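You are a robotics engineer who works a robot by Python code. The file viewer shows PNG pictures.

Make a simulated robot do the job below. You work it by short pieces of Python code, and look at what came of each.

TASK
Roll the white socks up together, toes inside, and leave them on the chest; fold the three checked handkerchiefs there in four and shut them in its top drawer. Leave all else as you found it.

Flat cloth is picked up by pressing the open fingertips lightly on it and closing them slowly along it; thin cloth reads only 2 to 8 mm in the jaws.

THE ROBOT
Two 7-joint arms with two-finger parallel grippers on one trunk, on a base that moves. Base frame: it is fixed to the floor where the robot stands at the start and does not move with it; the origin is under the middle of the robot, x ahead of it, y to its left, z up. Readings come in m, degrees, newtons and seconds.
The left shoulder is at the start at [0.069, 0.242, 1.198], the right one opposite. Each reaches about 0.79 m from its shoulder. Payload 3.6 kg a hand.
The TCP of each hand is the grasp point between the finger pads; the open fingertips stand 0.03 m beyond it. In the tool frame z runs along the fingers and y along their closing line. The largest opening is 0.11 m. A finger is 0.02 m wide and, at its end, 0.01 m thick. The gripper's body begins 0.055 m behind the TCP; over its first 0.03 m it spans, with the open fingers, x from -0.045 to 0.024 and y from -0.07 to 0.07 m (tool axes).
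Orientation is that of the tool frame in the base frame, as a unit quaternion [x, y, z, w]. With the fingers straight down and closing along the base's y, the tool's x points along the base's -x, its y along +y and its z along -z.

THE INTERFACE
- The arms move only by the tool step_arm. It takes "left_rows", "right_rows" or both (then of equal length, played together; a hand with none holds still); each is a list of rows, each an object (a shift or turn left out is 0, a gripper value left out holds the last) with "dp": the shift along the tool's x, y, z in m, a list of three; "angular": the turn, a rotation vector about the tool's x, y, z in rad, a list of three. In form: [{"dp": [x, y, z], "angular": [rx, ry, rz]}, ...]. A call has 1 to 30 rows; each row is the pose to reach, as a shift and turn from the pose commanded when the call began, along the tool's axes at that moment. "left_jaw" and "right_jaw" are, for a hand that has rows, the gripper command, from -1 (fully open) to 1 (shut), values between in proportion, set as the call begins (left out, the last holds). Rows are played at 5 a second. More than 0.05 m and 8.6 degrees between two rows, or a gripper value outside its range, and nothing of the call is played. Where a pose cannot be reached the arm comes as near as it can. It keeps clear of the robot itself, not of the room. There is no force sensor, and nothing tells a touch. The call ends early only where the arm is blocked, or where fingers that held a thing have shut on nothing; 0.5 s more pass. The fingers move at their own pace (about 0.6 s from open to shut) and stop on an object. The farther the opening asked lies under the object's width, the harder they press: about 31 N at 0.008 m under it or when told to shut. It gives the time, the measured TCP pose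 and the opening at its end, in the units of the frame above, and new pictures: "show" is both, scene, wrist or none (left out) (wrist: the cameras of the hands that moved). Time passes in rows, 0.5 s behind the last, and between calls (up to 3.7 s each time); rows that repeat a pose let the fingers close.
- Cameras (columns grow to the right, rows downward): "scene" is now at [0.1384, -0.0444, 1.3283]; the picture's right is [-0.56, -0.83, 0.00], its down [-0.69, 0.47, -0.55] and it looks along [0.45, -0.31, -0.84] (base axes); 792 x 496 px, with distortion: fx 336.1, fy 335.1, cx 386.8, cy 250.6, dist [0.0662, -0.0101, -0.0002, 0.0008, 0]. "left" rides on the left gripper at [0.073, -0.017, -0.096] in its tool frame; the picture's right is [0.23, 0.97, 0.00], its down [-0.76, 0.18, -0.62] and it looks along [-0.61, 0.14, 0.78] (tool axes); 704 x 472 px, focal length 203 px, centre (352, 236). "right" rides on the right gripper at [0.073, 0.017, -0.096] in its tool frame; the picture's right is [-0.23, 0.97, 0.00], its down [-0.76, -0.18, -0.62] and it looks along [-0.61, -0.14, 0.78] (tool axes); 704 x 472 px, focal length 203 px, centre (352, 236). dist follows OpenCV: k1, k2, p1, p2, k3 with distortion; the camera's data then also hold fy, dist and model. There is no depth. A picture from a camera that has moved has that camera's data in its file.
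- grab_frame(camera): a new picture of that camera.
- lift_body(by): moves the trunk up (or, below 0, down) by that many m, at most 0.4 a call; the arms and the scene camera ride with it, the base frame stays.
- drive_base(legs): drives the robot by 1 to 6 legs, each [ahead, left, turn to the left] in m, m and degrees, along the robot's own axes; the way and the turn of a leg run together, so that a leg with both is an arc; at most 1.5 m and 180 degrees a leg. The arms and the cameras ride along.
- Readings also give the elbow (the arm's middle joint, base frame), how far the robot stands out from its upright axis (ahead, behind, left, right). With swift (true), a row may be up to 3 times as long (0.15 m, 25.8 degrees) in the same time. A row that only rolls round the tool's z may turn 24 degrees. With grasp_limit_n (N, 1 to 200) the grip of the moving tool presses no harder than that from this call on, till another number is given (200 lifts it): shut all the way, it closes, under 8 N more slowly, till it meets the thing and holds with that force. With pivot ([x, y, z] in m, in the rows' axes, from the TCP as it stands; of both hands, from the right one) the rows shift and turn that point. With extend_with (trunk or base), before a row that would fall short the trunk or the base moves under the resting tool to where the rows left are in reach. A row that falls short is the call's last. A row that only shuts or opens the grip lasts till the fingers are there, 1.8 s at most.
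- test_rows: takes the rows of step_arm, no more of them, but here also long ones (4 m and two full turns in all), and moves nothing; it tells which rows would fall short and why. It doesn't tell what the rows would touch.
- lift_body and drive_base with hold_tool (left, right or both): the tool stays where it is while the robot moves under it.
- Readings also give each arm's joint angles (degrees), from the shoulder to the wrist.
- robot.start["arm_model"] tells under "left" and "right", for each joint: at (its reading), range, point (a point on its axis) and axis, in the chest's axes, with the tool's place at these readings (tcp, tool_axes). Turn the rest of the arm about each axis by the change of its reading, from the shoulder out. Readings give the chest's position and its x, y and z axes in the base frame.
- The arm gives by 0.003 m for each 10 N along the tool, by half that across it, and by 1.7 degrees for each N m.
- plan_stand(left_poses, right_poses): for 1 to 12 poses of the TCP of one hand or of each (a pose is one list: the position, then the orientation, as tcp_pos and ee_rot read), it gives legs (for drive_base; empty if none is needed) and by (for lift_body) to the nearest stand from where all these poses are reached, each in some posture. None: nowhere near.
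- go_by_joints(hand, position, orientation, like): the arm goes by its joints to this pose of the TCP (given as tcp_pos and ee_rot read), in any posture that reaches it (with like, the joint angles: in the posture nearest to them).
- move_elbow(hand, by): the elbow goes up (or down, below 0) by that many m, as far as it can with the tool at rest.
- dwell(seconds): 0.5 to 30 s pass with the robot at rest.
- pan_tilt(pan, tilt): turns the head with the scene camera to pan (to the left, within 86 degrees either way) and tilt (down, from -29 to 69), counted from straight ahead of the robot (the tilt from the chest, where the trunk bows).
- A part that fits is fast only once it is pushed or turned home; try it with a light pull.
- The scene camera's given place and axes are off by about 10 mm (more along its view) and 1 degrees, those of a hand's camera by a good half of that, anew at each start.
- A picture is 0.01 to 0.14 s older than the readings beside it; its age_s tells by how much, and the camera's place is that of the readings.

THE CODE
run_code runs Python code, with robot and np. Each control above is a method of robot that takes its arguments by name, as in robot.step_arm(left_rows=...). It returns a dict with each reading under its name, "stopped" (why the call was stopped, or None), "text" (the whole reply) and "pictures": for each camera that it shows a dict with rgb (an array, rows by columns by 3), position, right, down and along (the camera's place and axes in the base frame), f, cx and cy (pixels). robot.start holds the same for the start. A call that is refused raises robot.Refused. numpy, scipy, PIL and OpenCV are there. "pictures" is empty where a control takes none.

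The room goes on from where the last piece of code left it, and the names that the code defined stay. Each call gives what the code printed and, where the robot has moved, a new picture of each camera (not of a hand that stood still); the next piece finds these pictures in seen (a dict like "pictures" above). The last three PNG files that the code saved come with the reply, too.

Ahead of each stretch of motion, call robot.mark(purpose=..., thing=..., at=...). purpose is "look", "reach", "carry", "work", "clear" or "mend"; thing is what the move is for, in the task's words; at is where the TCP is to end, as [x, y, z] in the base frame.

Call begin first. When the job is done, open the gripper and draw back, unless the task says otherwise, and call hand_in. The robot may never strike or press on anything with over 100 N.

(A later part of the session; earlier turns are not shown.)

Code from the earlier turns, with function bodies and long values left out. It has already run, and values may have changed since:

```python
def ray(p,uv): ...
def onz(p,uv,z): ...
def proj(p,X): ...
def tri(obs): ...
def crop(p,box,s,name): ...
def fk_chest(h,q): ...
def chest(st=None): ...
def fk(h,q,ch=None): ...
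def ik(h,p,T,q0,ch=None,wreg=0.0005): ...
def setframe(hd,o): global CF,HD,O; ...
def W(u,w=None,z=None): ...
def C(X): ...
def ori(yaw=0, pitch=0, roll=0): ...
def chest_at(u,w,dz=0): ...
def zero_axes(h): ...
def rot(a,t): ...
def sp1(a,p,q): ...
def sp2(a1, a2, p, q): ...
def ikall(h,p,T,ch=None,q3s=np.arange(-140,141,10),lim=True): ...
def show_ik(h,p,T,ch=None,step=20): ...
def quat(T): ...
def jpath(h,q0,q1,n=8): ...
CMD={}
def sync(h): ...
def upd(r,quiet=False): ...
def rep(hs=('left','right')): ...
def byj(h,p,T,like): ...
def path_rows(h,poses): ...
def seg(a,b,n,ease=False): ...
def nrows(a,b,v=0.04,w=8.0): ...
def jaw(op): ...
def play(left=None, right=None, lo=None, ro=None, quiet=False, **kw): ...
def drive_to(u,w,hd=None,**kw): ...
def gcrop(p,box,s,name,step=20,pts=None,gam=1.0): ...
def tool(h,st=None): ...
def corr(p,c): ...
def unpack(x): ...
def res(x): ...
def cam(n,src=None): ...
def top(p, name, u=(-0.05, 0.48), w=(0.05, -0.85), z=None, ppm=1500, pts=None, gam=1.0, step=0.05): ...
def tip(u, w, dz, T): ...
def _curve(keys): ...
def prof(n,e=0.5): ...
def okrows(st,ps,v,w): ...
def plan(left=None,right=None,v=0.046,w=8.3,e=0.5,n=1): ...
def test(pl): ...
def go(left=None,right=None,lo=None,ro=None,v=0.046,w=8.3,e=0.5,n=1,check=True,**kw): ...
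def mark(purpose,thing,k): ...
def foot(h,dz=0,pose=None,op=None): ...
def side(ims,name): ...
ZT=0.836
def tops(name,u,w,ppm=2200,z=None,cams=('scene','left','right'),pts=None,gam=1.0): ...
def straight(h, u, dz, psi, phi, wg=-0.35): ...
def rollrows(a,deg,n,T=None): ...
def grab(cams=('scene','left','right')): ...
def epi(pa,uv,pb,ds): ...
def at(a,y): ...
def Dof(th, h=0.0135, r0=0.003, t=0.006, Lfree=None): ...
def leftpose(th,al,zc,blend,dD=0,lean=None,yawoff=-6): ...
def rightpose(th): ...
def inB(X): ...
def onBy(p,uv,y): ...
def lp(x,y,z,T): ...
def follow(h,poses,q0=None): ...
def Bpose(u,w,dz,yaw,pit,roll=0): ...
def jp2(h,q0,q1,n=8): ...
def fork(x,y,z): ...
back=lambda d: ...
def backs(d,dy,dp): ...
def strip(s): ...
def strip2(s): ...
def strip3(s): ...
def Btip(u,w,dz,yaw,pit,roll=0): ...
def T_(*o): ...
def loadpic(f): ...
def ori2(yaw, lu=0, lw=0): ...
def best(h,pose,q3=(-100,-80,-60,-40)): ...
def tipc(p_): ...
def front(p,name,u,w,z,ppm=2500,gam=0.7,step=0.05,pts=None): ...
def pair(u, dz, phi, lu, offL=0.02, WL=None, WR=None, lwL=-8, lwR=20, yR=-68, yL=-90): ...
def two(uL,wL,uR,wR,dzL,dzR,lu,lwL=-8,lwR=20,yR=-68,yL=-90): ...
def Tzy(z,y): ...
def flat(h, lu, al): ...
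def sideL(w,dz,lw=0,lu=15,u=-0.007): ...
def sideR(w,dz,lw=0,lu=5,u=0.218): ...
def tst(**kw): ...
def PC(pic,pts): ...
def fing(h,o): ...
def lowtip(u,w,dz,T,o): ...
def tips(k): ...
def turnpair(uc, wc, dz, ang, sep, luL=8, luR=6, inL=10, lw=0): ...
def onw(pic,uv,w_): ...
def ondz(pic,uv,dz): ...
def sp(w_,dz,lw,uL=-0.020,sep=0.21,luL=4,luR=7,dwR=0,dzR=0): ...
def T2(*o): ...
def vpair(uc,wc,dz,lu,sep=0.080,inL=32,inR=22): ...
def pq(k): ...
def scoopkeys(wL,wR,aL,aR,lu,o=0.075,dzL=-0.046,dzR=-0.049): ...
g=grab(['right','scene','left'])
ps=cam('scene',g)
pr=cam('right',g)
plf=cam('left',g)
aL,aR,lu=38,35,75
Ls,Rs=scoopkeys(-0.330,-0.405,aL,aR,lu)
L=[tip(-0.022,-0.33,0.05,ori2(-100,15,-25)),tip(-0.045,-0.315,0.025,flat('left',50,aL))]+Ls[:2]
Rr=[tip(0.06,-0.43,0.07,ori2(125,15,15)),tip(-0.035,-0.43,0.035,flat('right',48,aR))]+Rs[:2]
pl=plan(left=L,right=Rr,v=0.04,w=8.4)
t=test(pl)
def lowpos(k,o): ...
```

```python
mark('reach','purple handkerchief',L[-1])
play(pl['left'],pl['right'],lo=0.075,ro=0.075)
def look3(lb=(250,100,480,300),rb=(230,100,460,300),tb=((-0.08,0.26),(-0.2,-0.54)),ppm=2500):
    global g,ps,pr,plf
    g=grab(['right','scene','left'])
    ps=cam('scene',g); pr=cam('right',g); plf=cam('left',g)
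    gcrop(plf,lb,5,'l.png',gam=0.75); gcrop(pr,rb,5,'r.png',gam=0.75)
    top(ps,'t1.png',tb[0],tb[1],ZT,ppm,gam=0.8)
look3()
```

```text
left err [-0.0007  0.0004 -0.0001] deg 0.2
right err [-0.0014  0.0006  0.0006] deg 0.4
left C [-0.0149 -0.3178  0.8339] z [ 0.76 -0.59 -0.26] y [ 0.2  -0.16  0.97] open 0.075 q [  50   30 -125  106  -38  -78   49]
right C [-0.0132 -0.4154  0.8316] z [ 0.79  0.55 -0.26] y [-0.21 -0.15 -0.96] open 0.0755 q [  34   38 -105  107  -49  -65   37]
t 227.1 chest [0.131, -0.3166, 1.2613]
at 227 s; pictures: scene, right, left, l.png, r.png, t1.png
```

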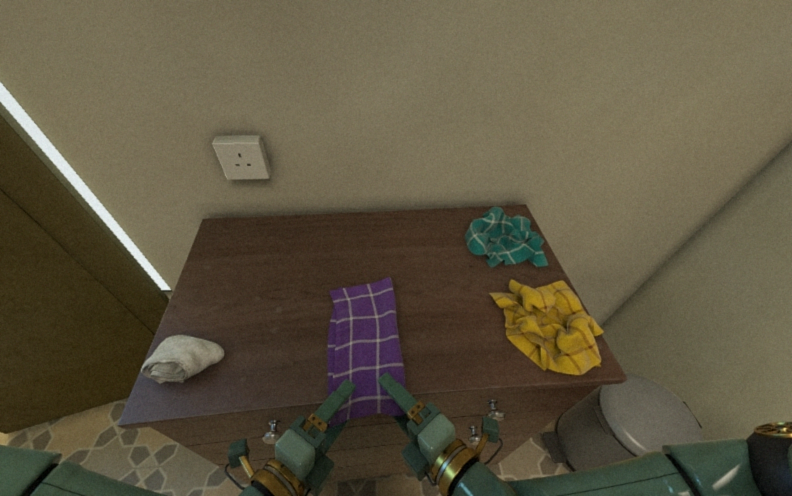

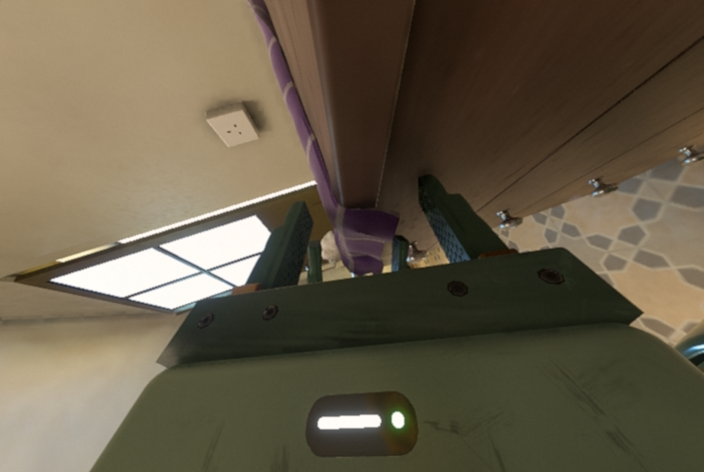

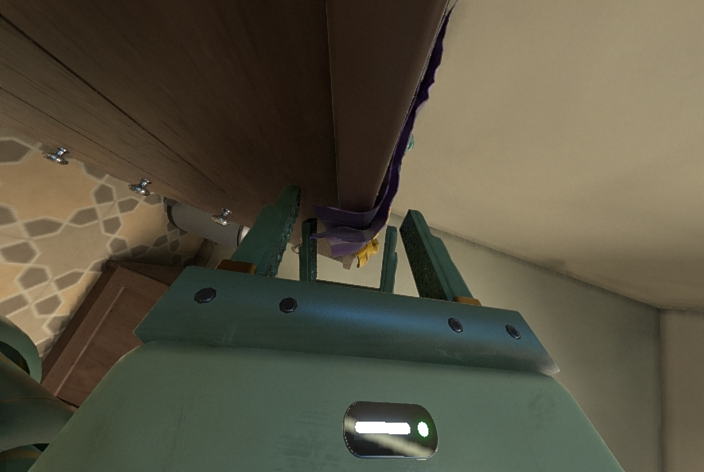

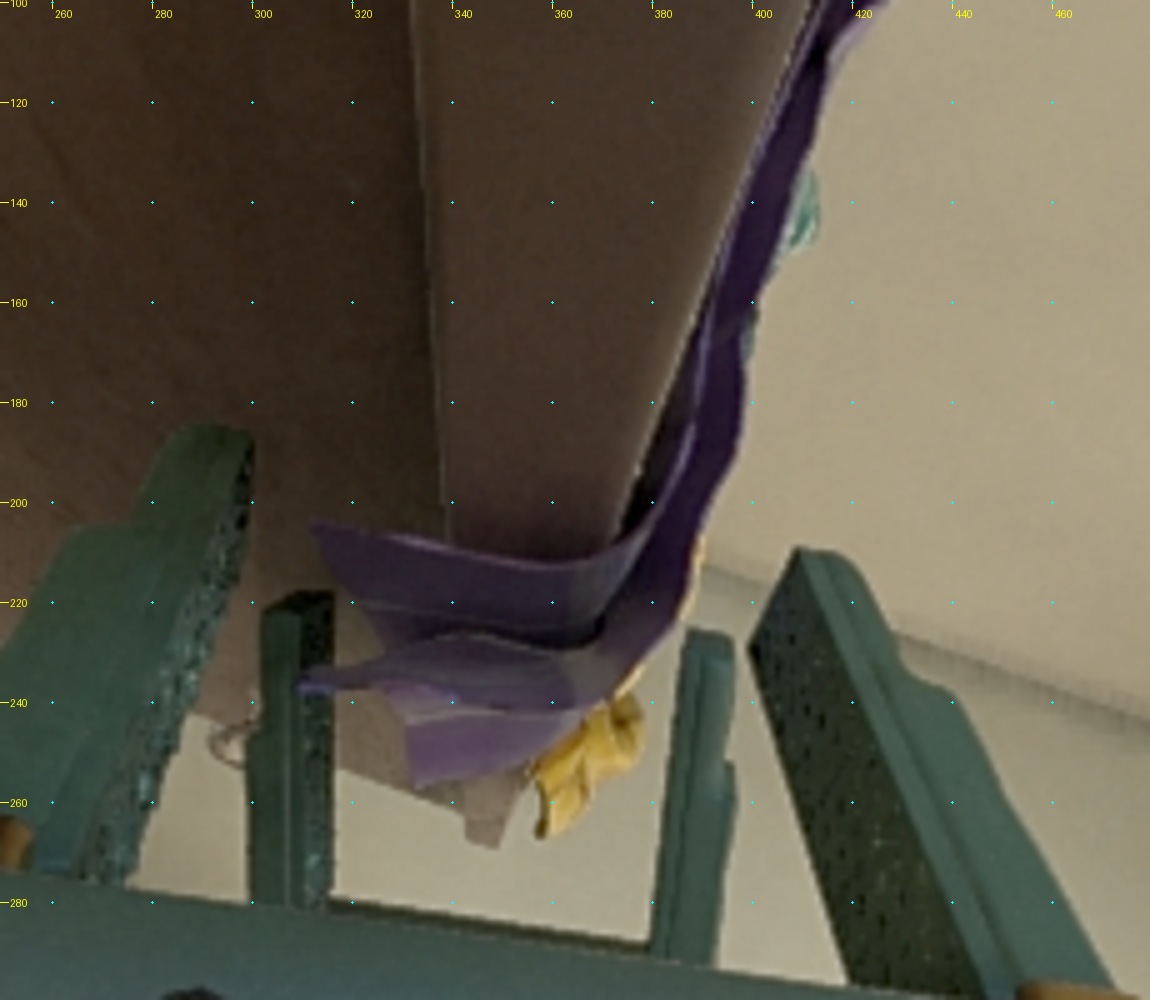

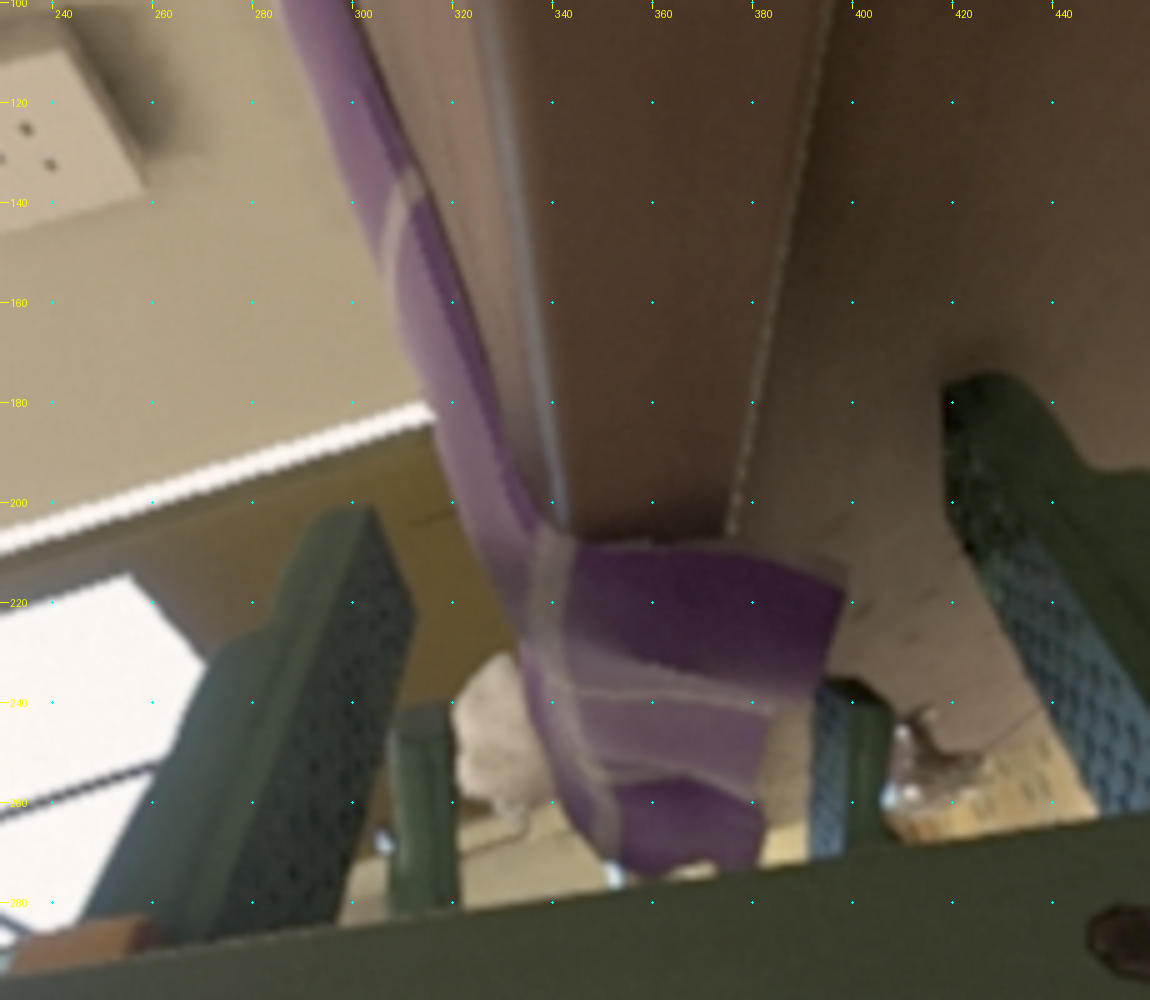

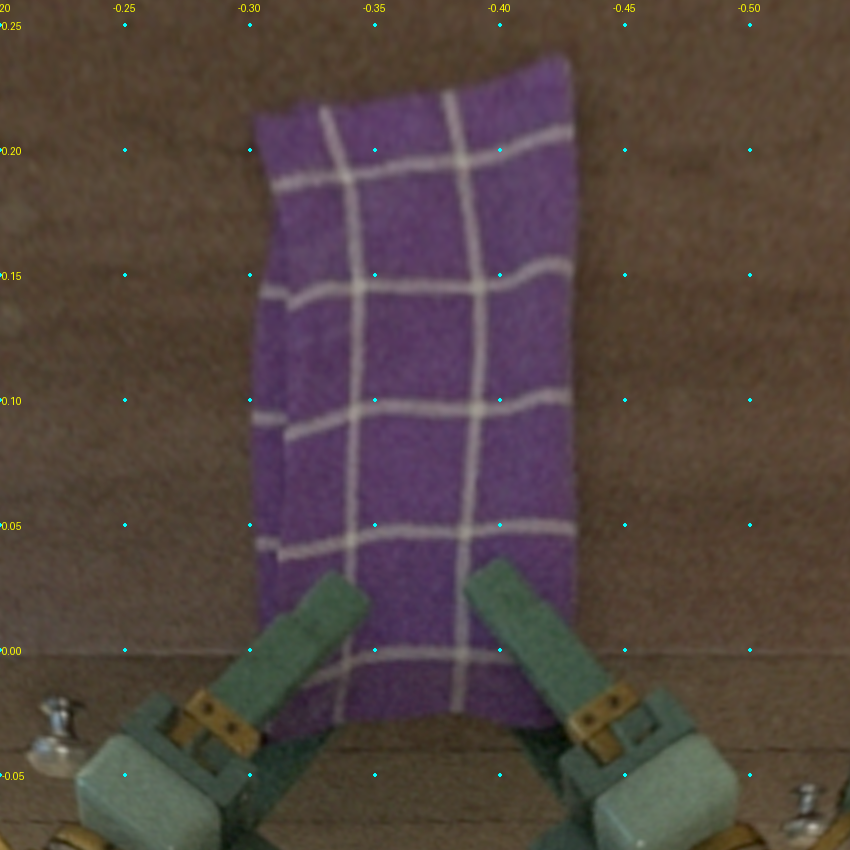

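```python
print(onw(plf,(311.5,204),-0.303),onw(plf,(309.5,237),-0.301),onw(plf,(323,221),-0.333))
print(onw(pr,(399,213),-0.429),onw(pr,(384,241),-0.385))
print('slab', onw(plf,(339,207),-0.31), onw(plf,(371,209),-0.31), onw(pr,(376,206),-0.43), onw(pr,(342,206),-0.43))
print(lowpos(tool('left'),0.075),lowpos(tool('right'),0.075))
```

```text
[-0.0083 -0.303  -0.0293] [-0.0262 -0.301  -0.0226] [-0.0067 -0.333  -0.0271]
[-0.015 -0.429 -0.022] [-0.0161 -0.385  -0.0188]
slab [-0.0021 -0.31   -0.016 ] [ 0.0032 -0.31    0.0019] [-0.0077 -0.43   -0.0122] [-0.0016 -0.43    0.0041]
[ 0.0005 -0.3297 -0.046 ] [ 0.0025 -0.4047 -0.0485]
at 227 s; pictures: none, as the robot has not moved
```

```python
TL=flat('left',75,38); TR=flat('right',75,35); o=0.075
pL=[(0.006,-0.042),(0.006,-0.035),(-0.002,-0.031),(-0.011,-0.024),(-0.014,-0.013),(-0.014,-0.002)]
pR=[(0.004,-0.041),(0.004,-0.033),(-0.004,-0.028),(-0.012,-0.021),(-0.015,-0.010),(-0.015,0.0)]
rl=[lowtip(u,-0.327,z,TL,o) for u,z in pL]; rr=[lowtip(u,-0.406,z,TR,o) for u,z in pR]
t=test({'left':rl,'right':rr}); print(t)
if t.startswith('every'):
    play(rl,rr); look3()
```

```text
every row is in reach
left err [-0.0003  0.0005 -0.0003] deg 0.2
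right err [-0.0005  0.0006  0.0005] deg 0.3
left C [-0.0295 -0.3146  0.8777] z [ 0.76 -0.59 -0.26] y [ 0.2  -0.16  0.97] open 0.075 q [  52   35 -124  118  -35  -81   41]
right C [-0.0313 -0.4164  0.8805] z [ 0.79  0.55 -0.26] y [-0.21 -0.15 -0.97] open 0.0755 q [  35   42 -106  120  -44  -69   29]
t 228.8 chest [0.1315, -0.3167, 1.2611]
at 229 s; pictures: scene, right, left, l.png, r.png, t1.png
```

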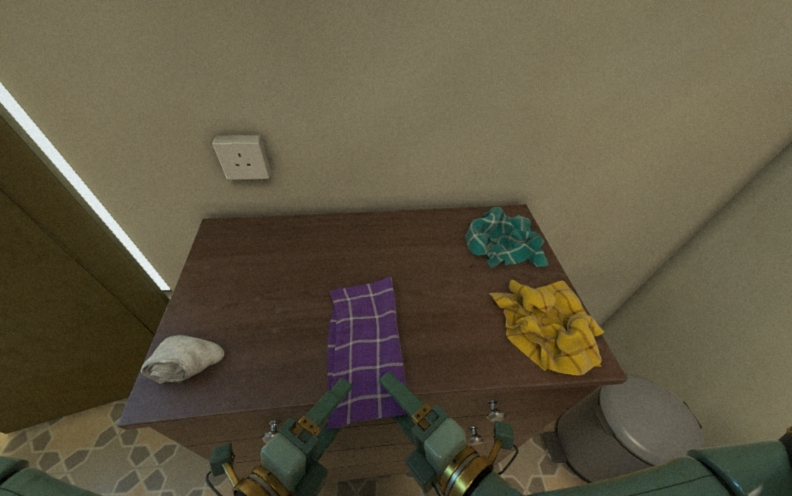

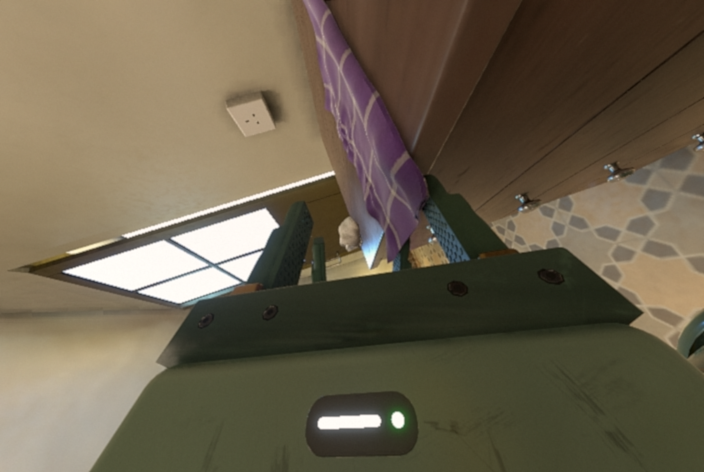

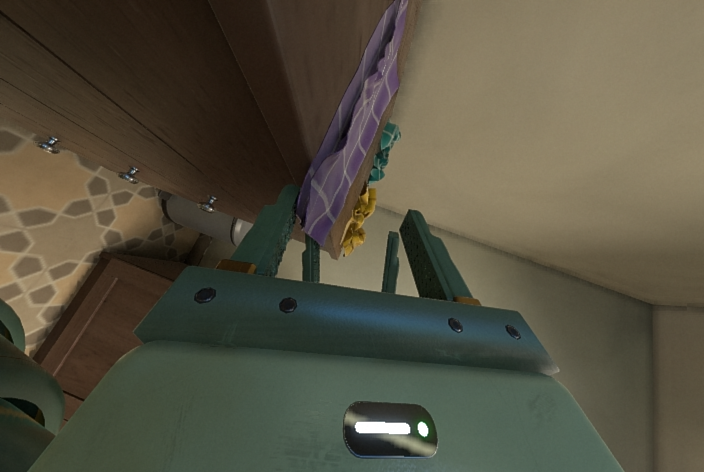

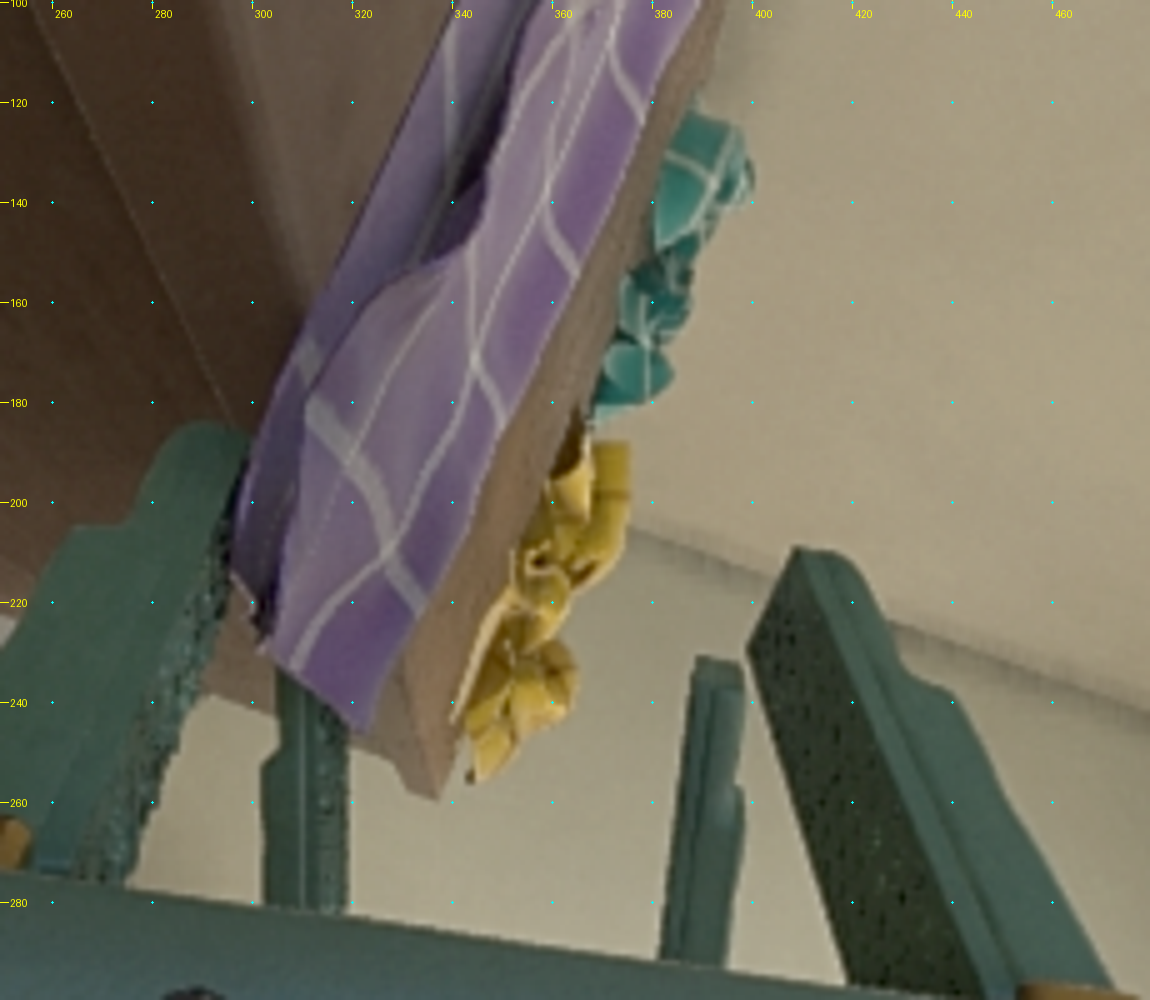

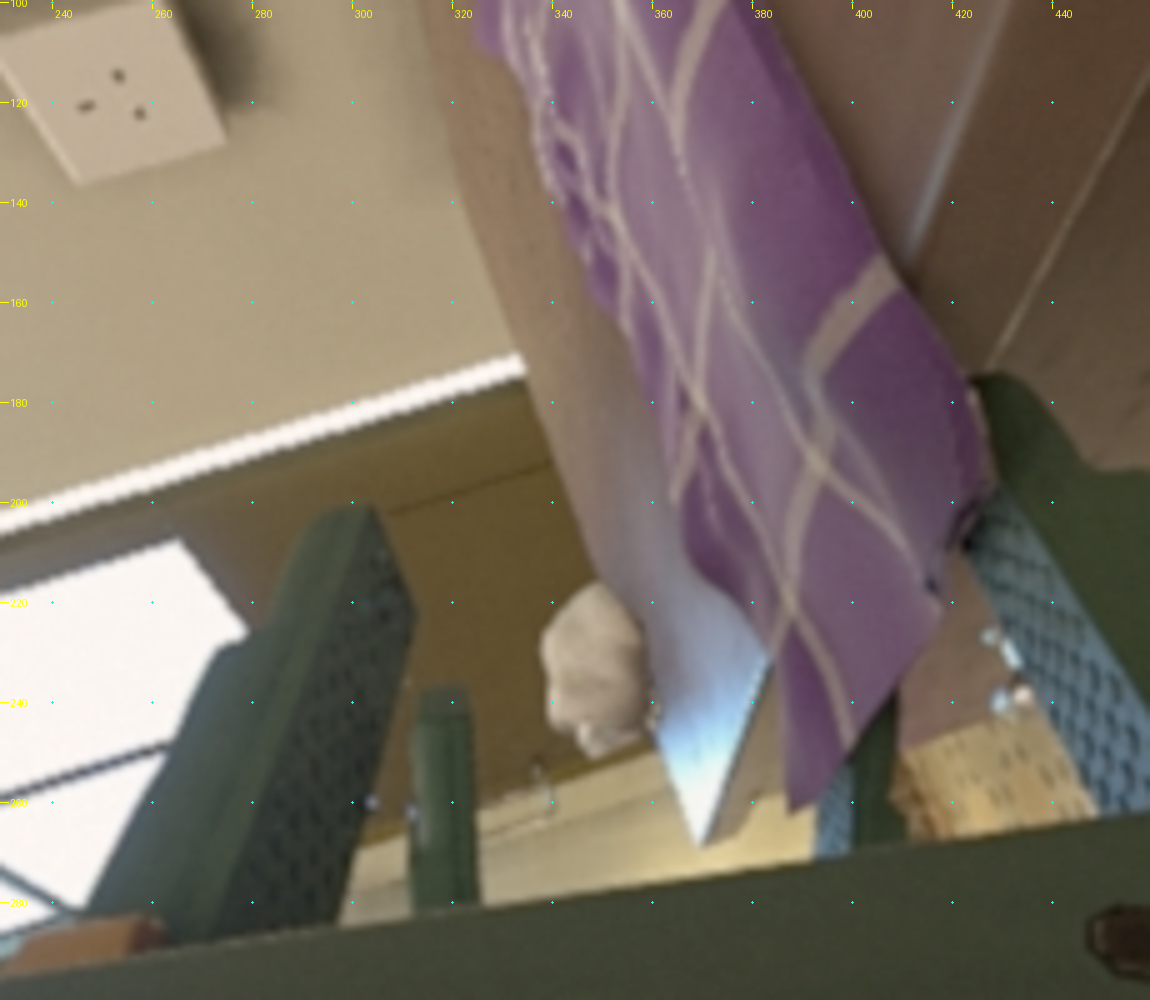

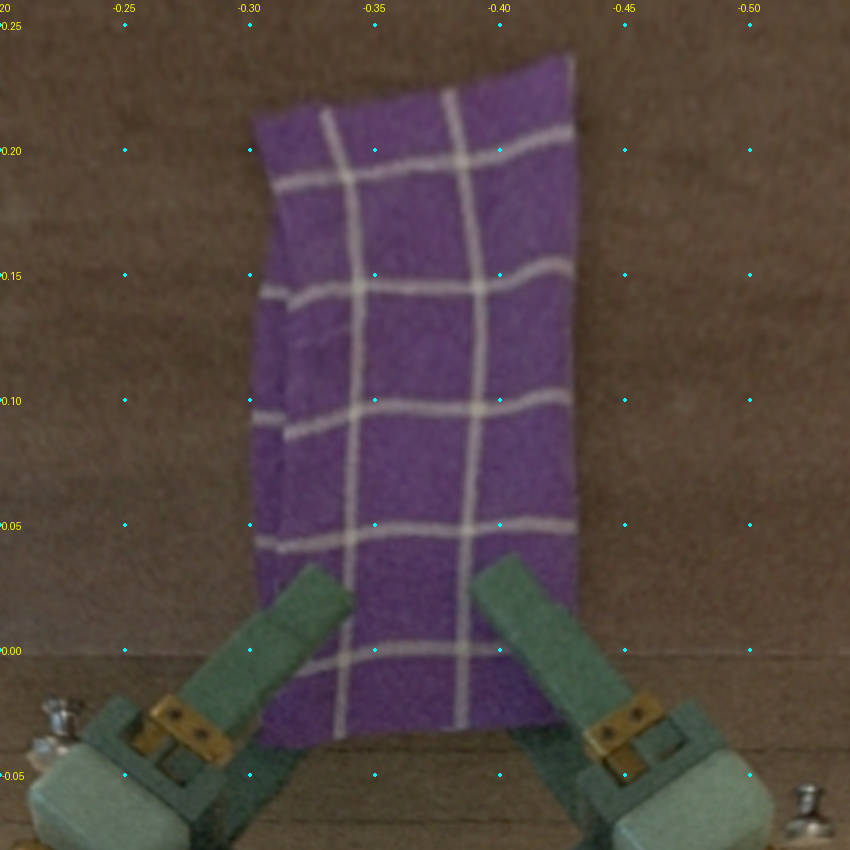

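```python
def sink(h,d):
    p,T=CMD[h]; y=T[:,1]*np.sign(T[2,1]); return (p-y*d,T)
rl=[sink('left',d) for d in (0.006,0.015,0.024,0.024)]; rr=[sink('right',d) for d in (0.006,0.015,0.024,0.024)]
play(rl,rr,lo=0.0,ro=0.0,grasp_limit_n=25); look3()
```

```text
left err [ 0.0006  0.0007 -0.0009] deg 0.1
right err [ 0.0001  0.0012 -0.0001] deg 0.2
left C [-0.0335 -0.3106  0.8539] z [ 0.76 -0.6  -0.26] y [ 0.2  -0.16  0.97] open 0.0027 q [  50   34 -126  113  -38  -81   45]
right C [-0.0357 -0.4195  0.8567] z [ 0.79  0.55 -0.26] y [-0.21 -0.15 -0.97] open 0.0036 q [  33   42 -106  115  -48  -68   33]
t 230.7 chest [0.1317, -0.3168, 1.2604]
at 231 s; pictures: scene, right, left, l.png, r.png, t1.png
```

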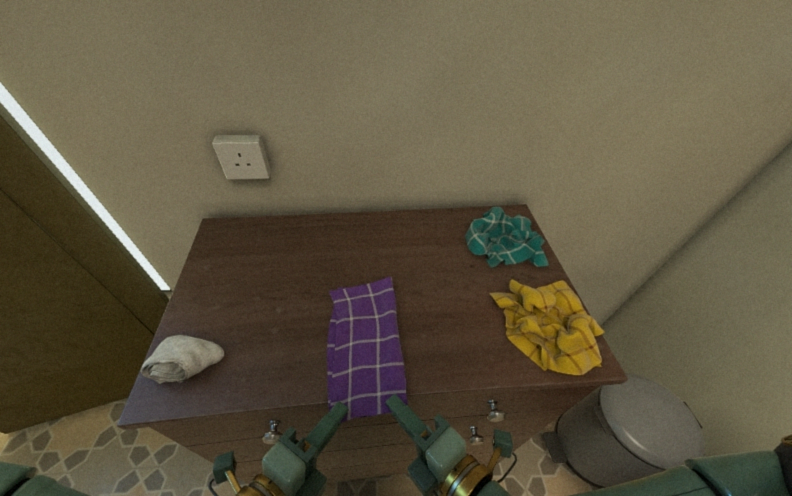

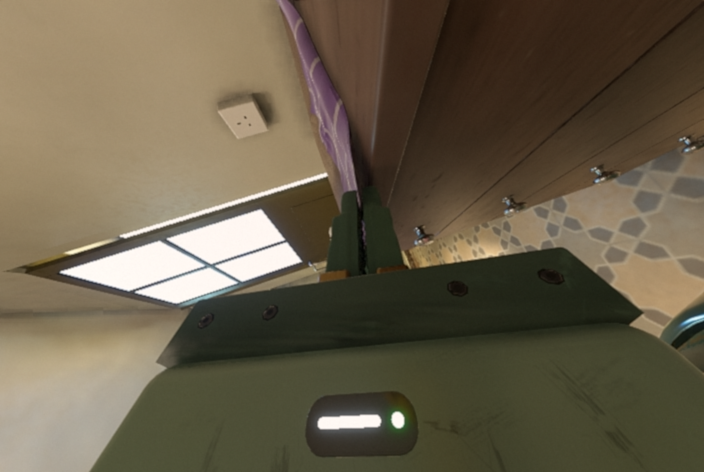

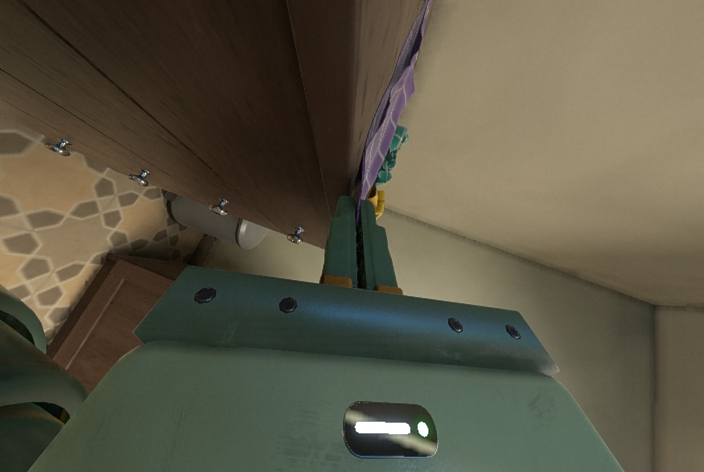

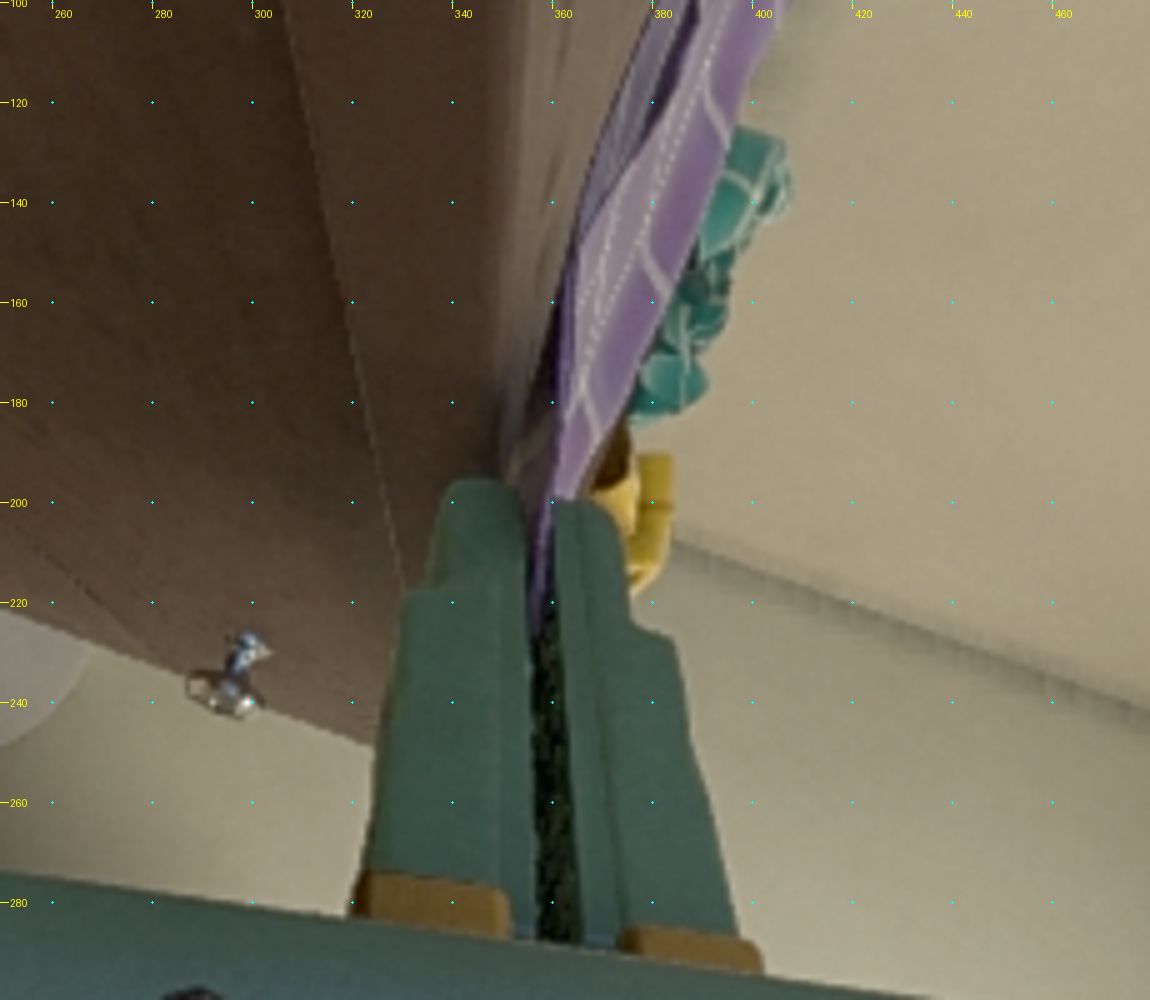

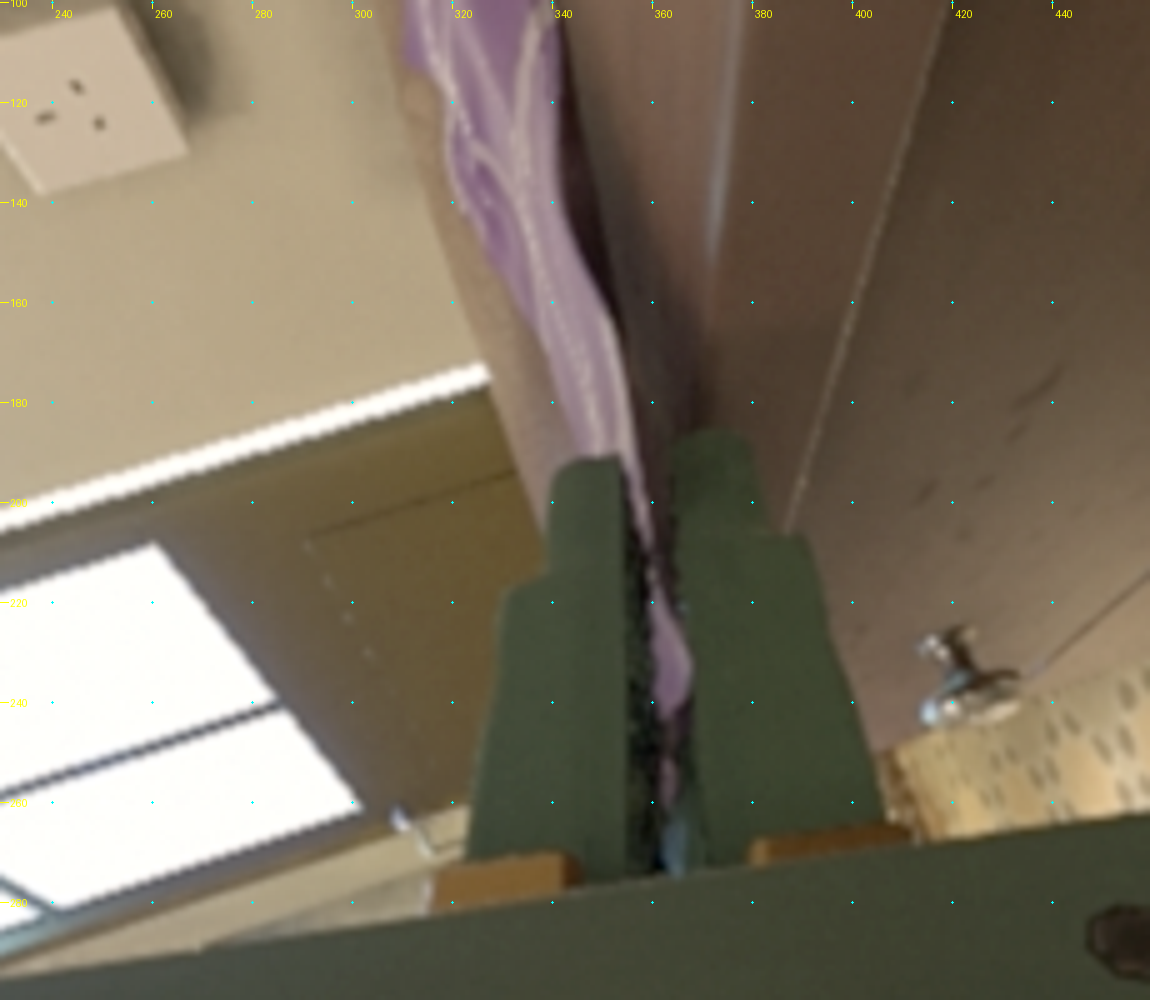

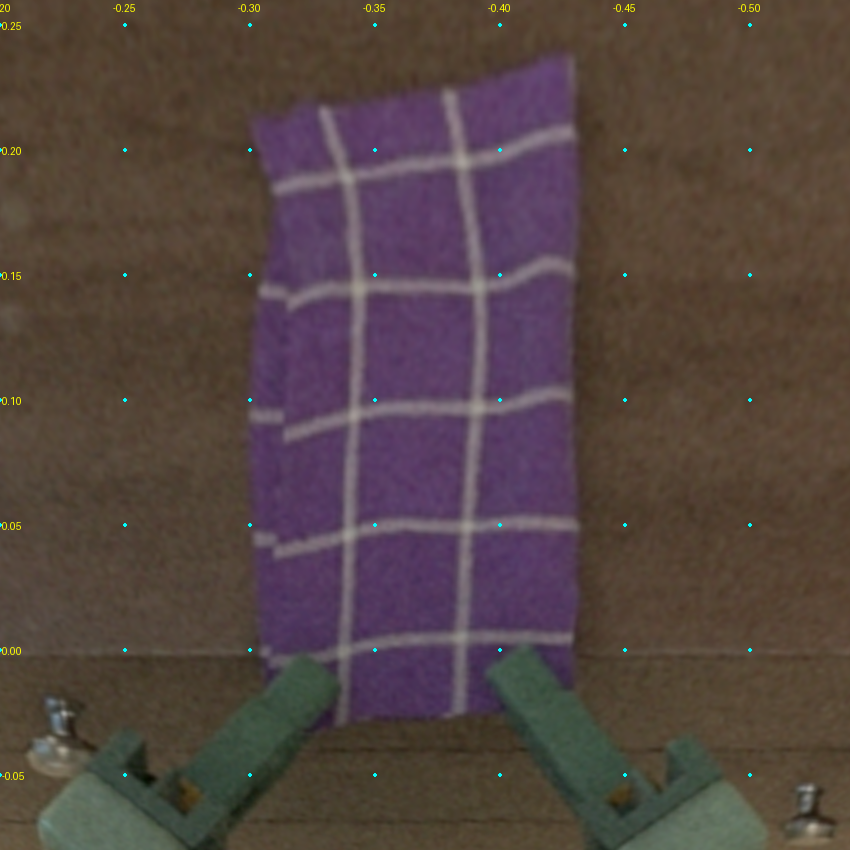

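```python
def vp(uc,wc,dz,phi,al=31,sep=0.075,duR=0.0):
    ph=np.radians(phi); a=np.radians(al)
    f=np.array([np.sin(ph),0,-np.cos(ph)]); n=np.array([np.cos(ph),0,np.sin(ph)]); e=np.array([0,1.,0])
    return tip(uc,wc+sep/2,dz,Tzy(np.cos(a)*f-np.sin(a)*e,n)),tip(uc+duR,wc-sep/2,dz,Tzy(np.cos(a)*f+np.sin(a)*e,-n))
WC=-0.228
ks=[vp(0.02,-0.362,0.09,45,34),vp(0.09,-0.325,0.21,15,32),vp(0.145,-0.26,0.275,0),vp(0.150,WC,0.268,-4),vp(0.115,WC,0.225,-12),vp(0.03,WC,0.167,-20),vp(-0.035,WC,0.125,-27),vp(-0.072,WC,0.10,-30)]
ks2=[vp(-0.03,WC,0.088,-30),vp(0.025,WC,0.064,-33),vp(0.055,WC,0.042,-35),vp(0.070,WC,0.030,-36)]
print(tst(left=[k[0] for k in ks+ks2],right=[k[1] for k in ks+ks2],v=0.07,w=12)[:600])
pl=plan(left=[k[0] for k in ks],right=[k[1] for k in ks],v=0.034); print(len(pl['left']),test(pl))
print([round(float(np.linalg.norm(tips(a)-tips(b))),3) for a,b in zip(pl['left'],pl['right'])])
```

```text
every row is in reach
32 every row is in reach
[0.075, 0.075, 0.075, 0.075, 0.075, 0.075, 0.075, 0.075, 0.075, 0.075, 0.075, 0.075, 0.075, 0.075, 0.074, 0.074, 0.074, 0.074, 0.074, 0.075, 0.075, 0.075, 0.075, 0.075, 0.075, 0.075, 0.075, 0.075, 0.075, 0.075, 0.075, 0.075]
at 231 s; pictures: scene
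```

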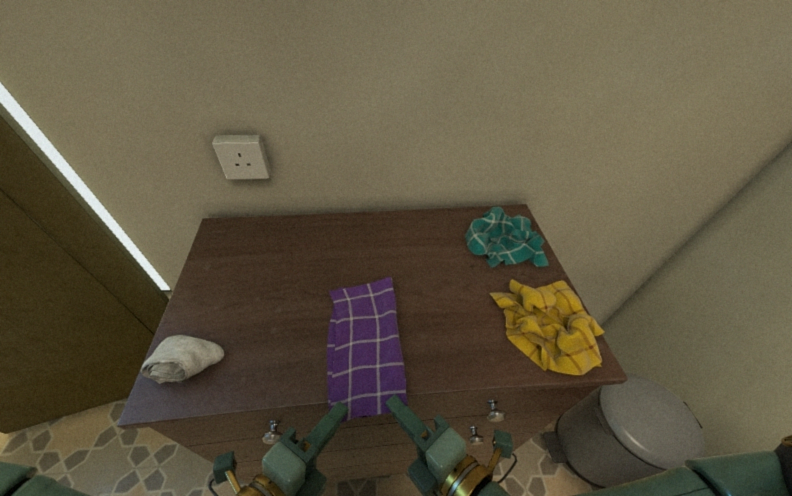

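```python
mark('work','purple handkerchief',ks[-1][1])
go(left=[k[0] for k in ks[:4]],right=[k[1] for k in ks[:4]],v=0.036)
g=grab(['right','scene','left'])
ps=cam('scene',g); pr=cam('right',g); plf=cam('left',g)
gcrop(ps,(160,120,400,380),4,'s.png',gam=0.8); gcrop(plf,(250,20,480,260),4,'l.png',gam=0.75); gcrop(pr,(230,20,460,260),4,'r.png',gam=0.75)
```

```text
left err [ 0.0003  0.001  -0.0009] deg 0.2
right err [ 0.0004  0.001  -0.0006] deg 0.3
left C [ 0.1521 -0.174   1.1288] z [-0.06 -0.52 -0.85] y [ 1.    0.   -0.07] open 0.0022 q [ 114   49 -111   96  150  -77  -31]
right C [ 0.1522 -0.28    1.1291] z [-0.06  0.51 -0.86] y [-1.    0.    0.06] open 0.0022 q [ 95  12 -84  80 127 -81   1]
t 235.8 chest [0.132, -0.3168, 1.2607]
at 236 s; pictures: scene, right, left, s.png, l.png, r.png
```

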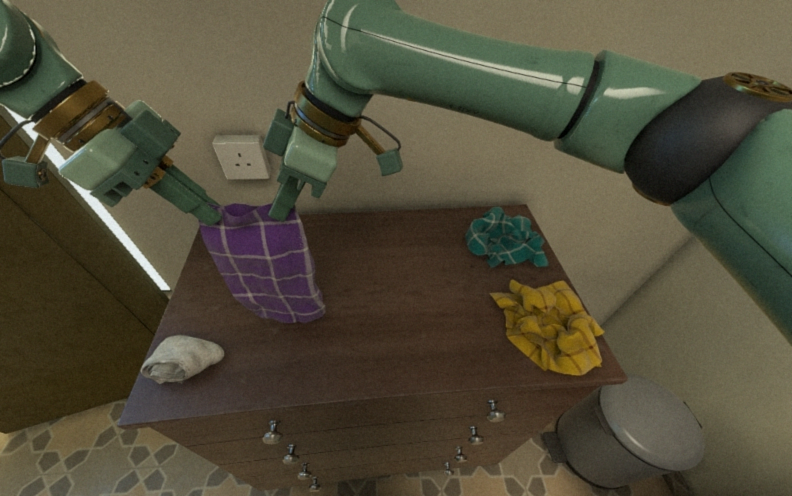

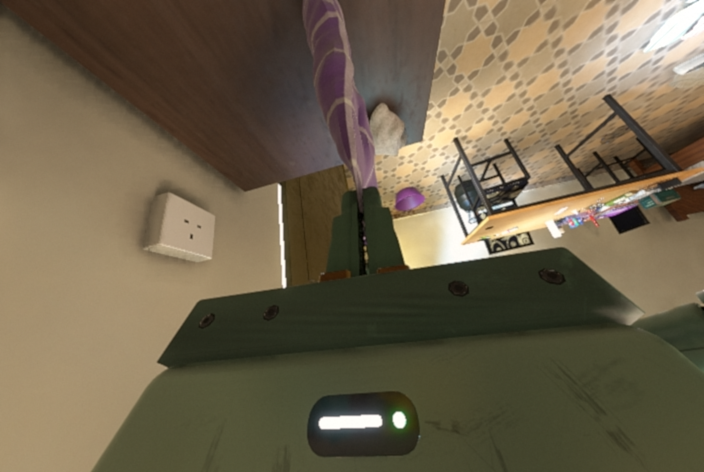

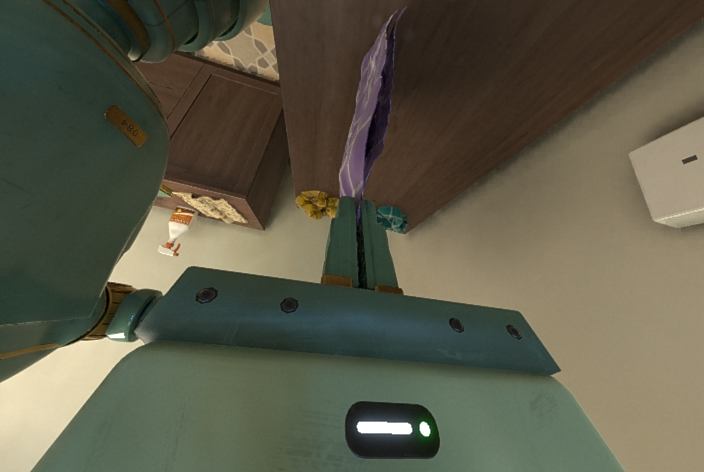

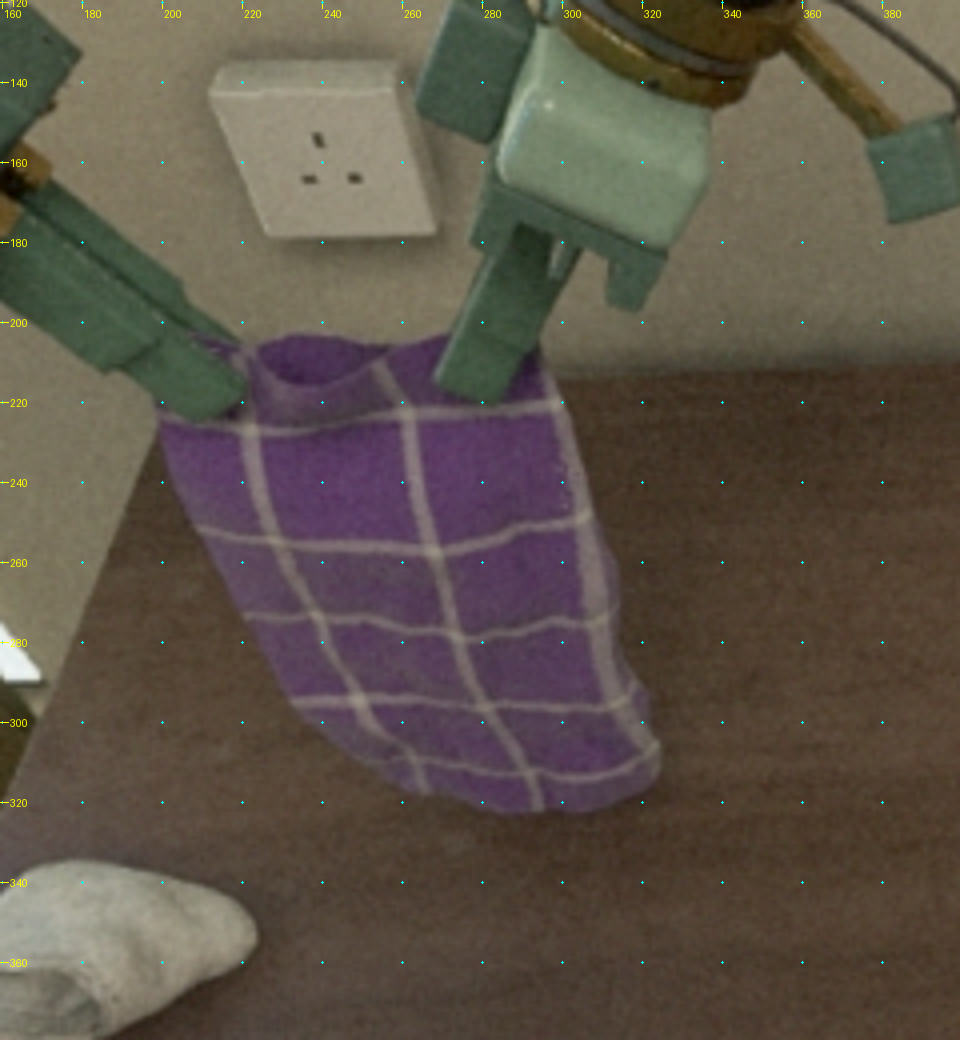

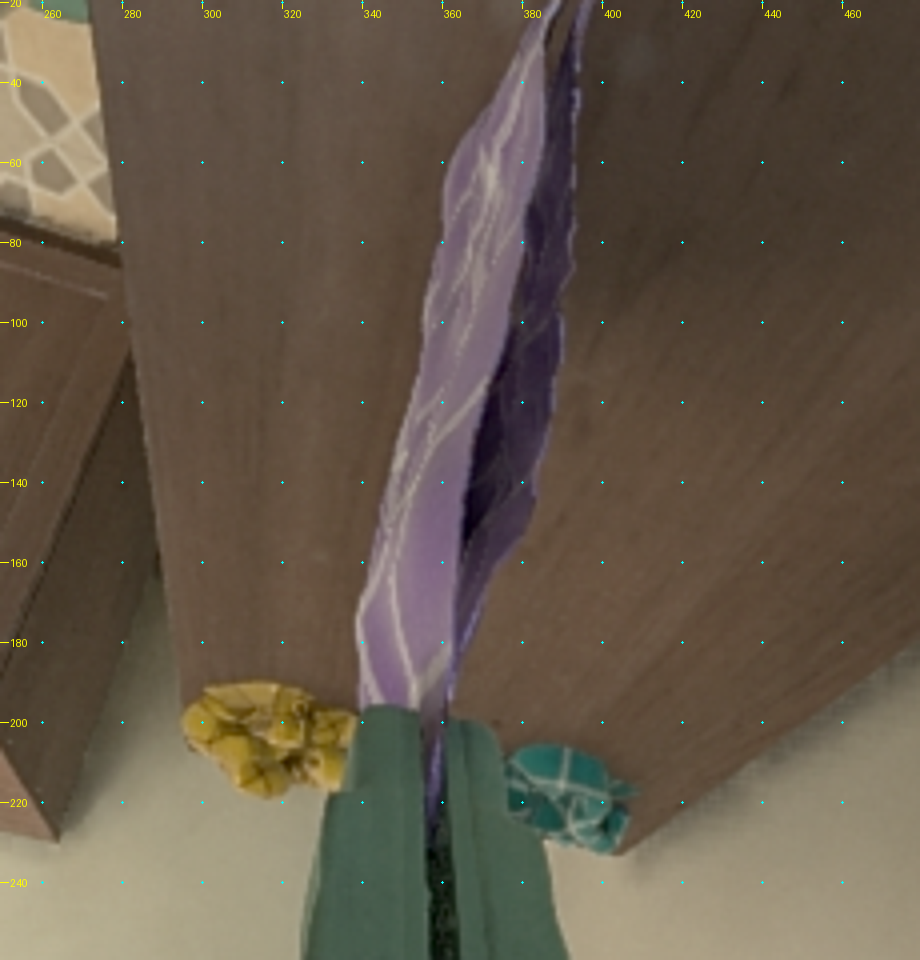

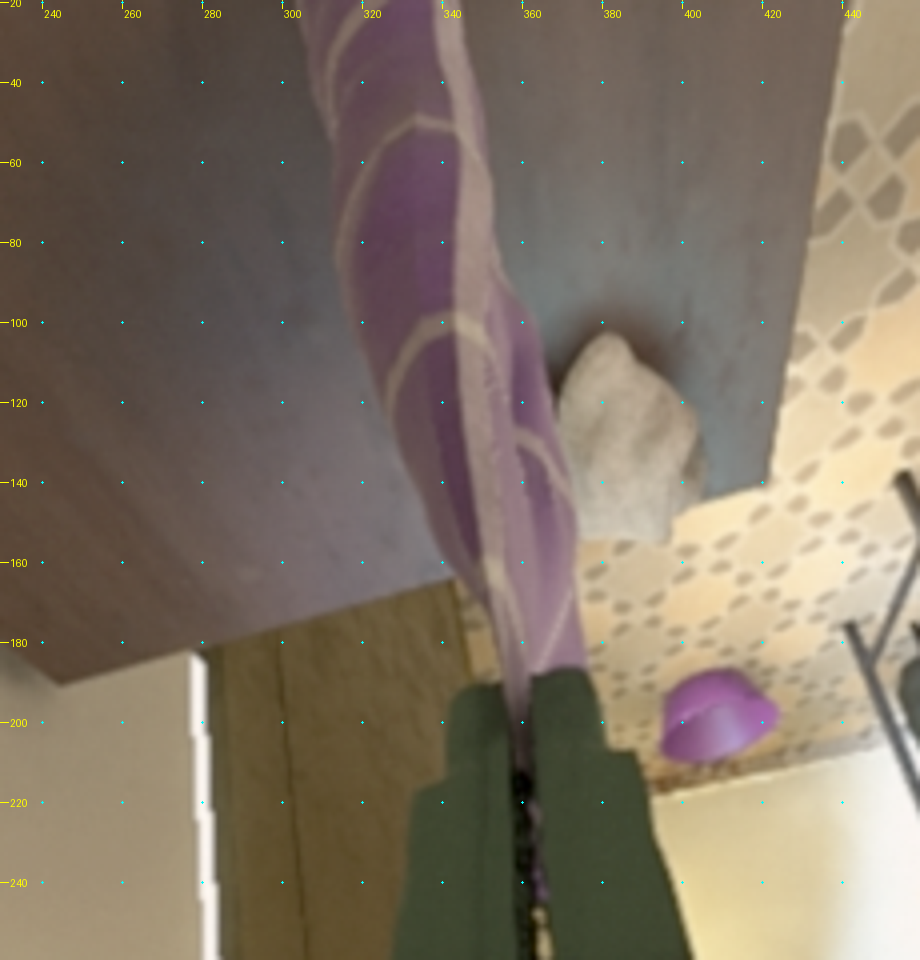

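```python
rep()
mark('work','purple handkerchief',ks[-1][1])
go(left=[k[0] for k in ks[4:]],right=[k[1] for k in ks[4:]],v=0.026)
g=grab(['right','scene','left'])
ps=cam('scene',g); pr=cam('right',g); plf=cam('left',g)
top(ps,'t1.png',(-0.12,0.20),(-0.08,-0.38),ZT,3000,gam=0.8)
top(plf,'t2.png',(-0.12,0.20),(-0.08,-0.38),ZT,3000,gam=0.8)
top(pr,'t3.png',(-0.12,0.20),(-0.08,-0.38),ZT,3000,gam=0.8)
```

```text
left C [ 0.1521 -0.174   1.1288] z [-0.06 -0.52 -0.85] y [ 1.    0.   -0.07] open 0.0022 q [ 114   49 -111   96  150  -77  -31]
right C [ 0.1522 -0.28    1.1291] z [-0.06  0.51 -0.86] y [-1.    0.    0.06] open 0.0022 q [ 95  12 -84  80 127 -81   1]
t 235.8 chest [0.132, -0.3168, 1.2607]
left err [-0.0002  0.0005 -0.0006] deg 0.2
right err [-0.0005  0.0006 -0.0009] deg 0.3
left C [-0.0594 -0.1745  0.9577] z [-0.43 -0.52 -0.74] y [ 0.87  0.   -0.5 ] open 0.0022 q [  94   60 -122  121  136  -62  -26]
right C [-0.0596 -0.2803  0.9574] z [-0.42  0.52 -0.74] y [-0.87 -0.    0.5 ] open 0.0022 q [ 73  18 -96 106 114 -62  15]
t 239.3 chest [0.1316, -0.3166, 1.2609]
at 239 s; pictures: scene, right, left, t1.png, t2.png, t3.png
```

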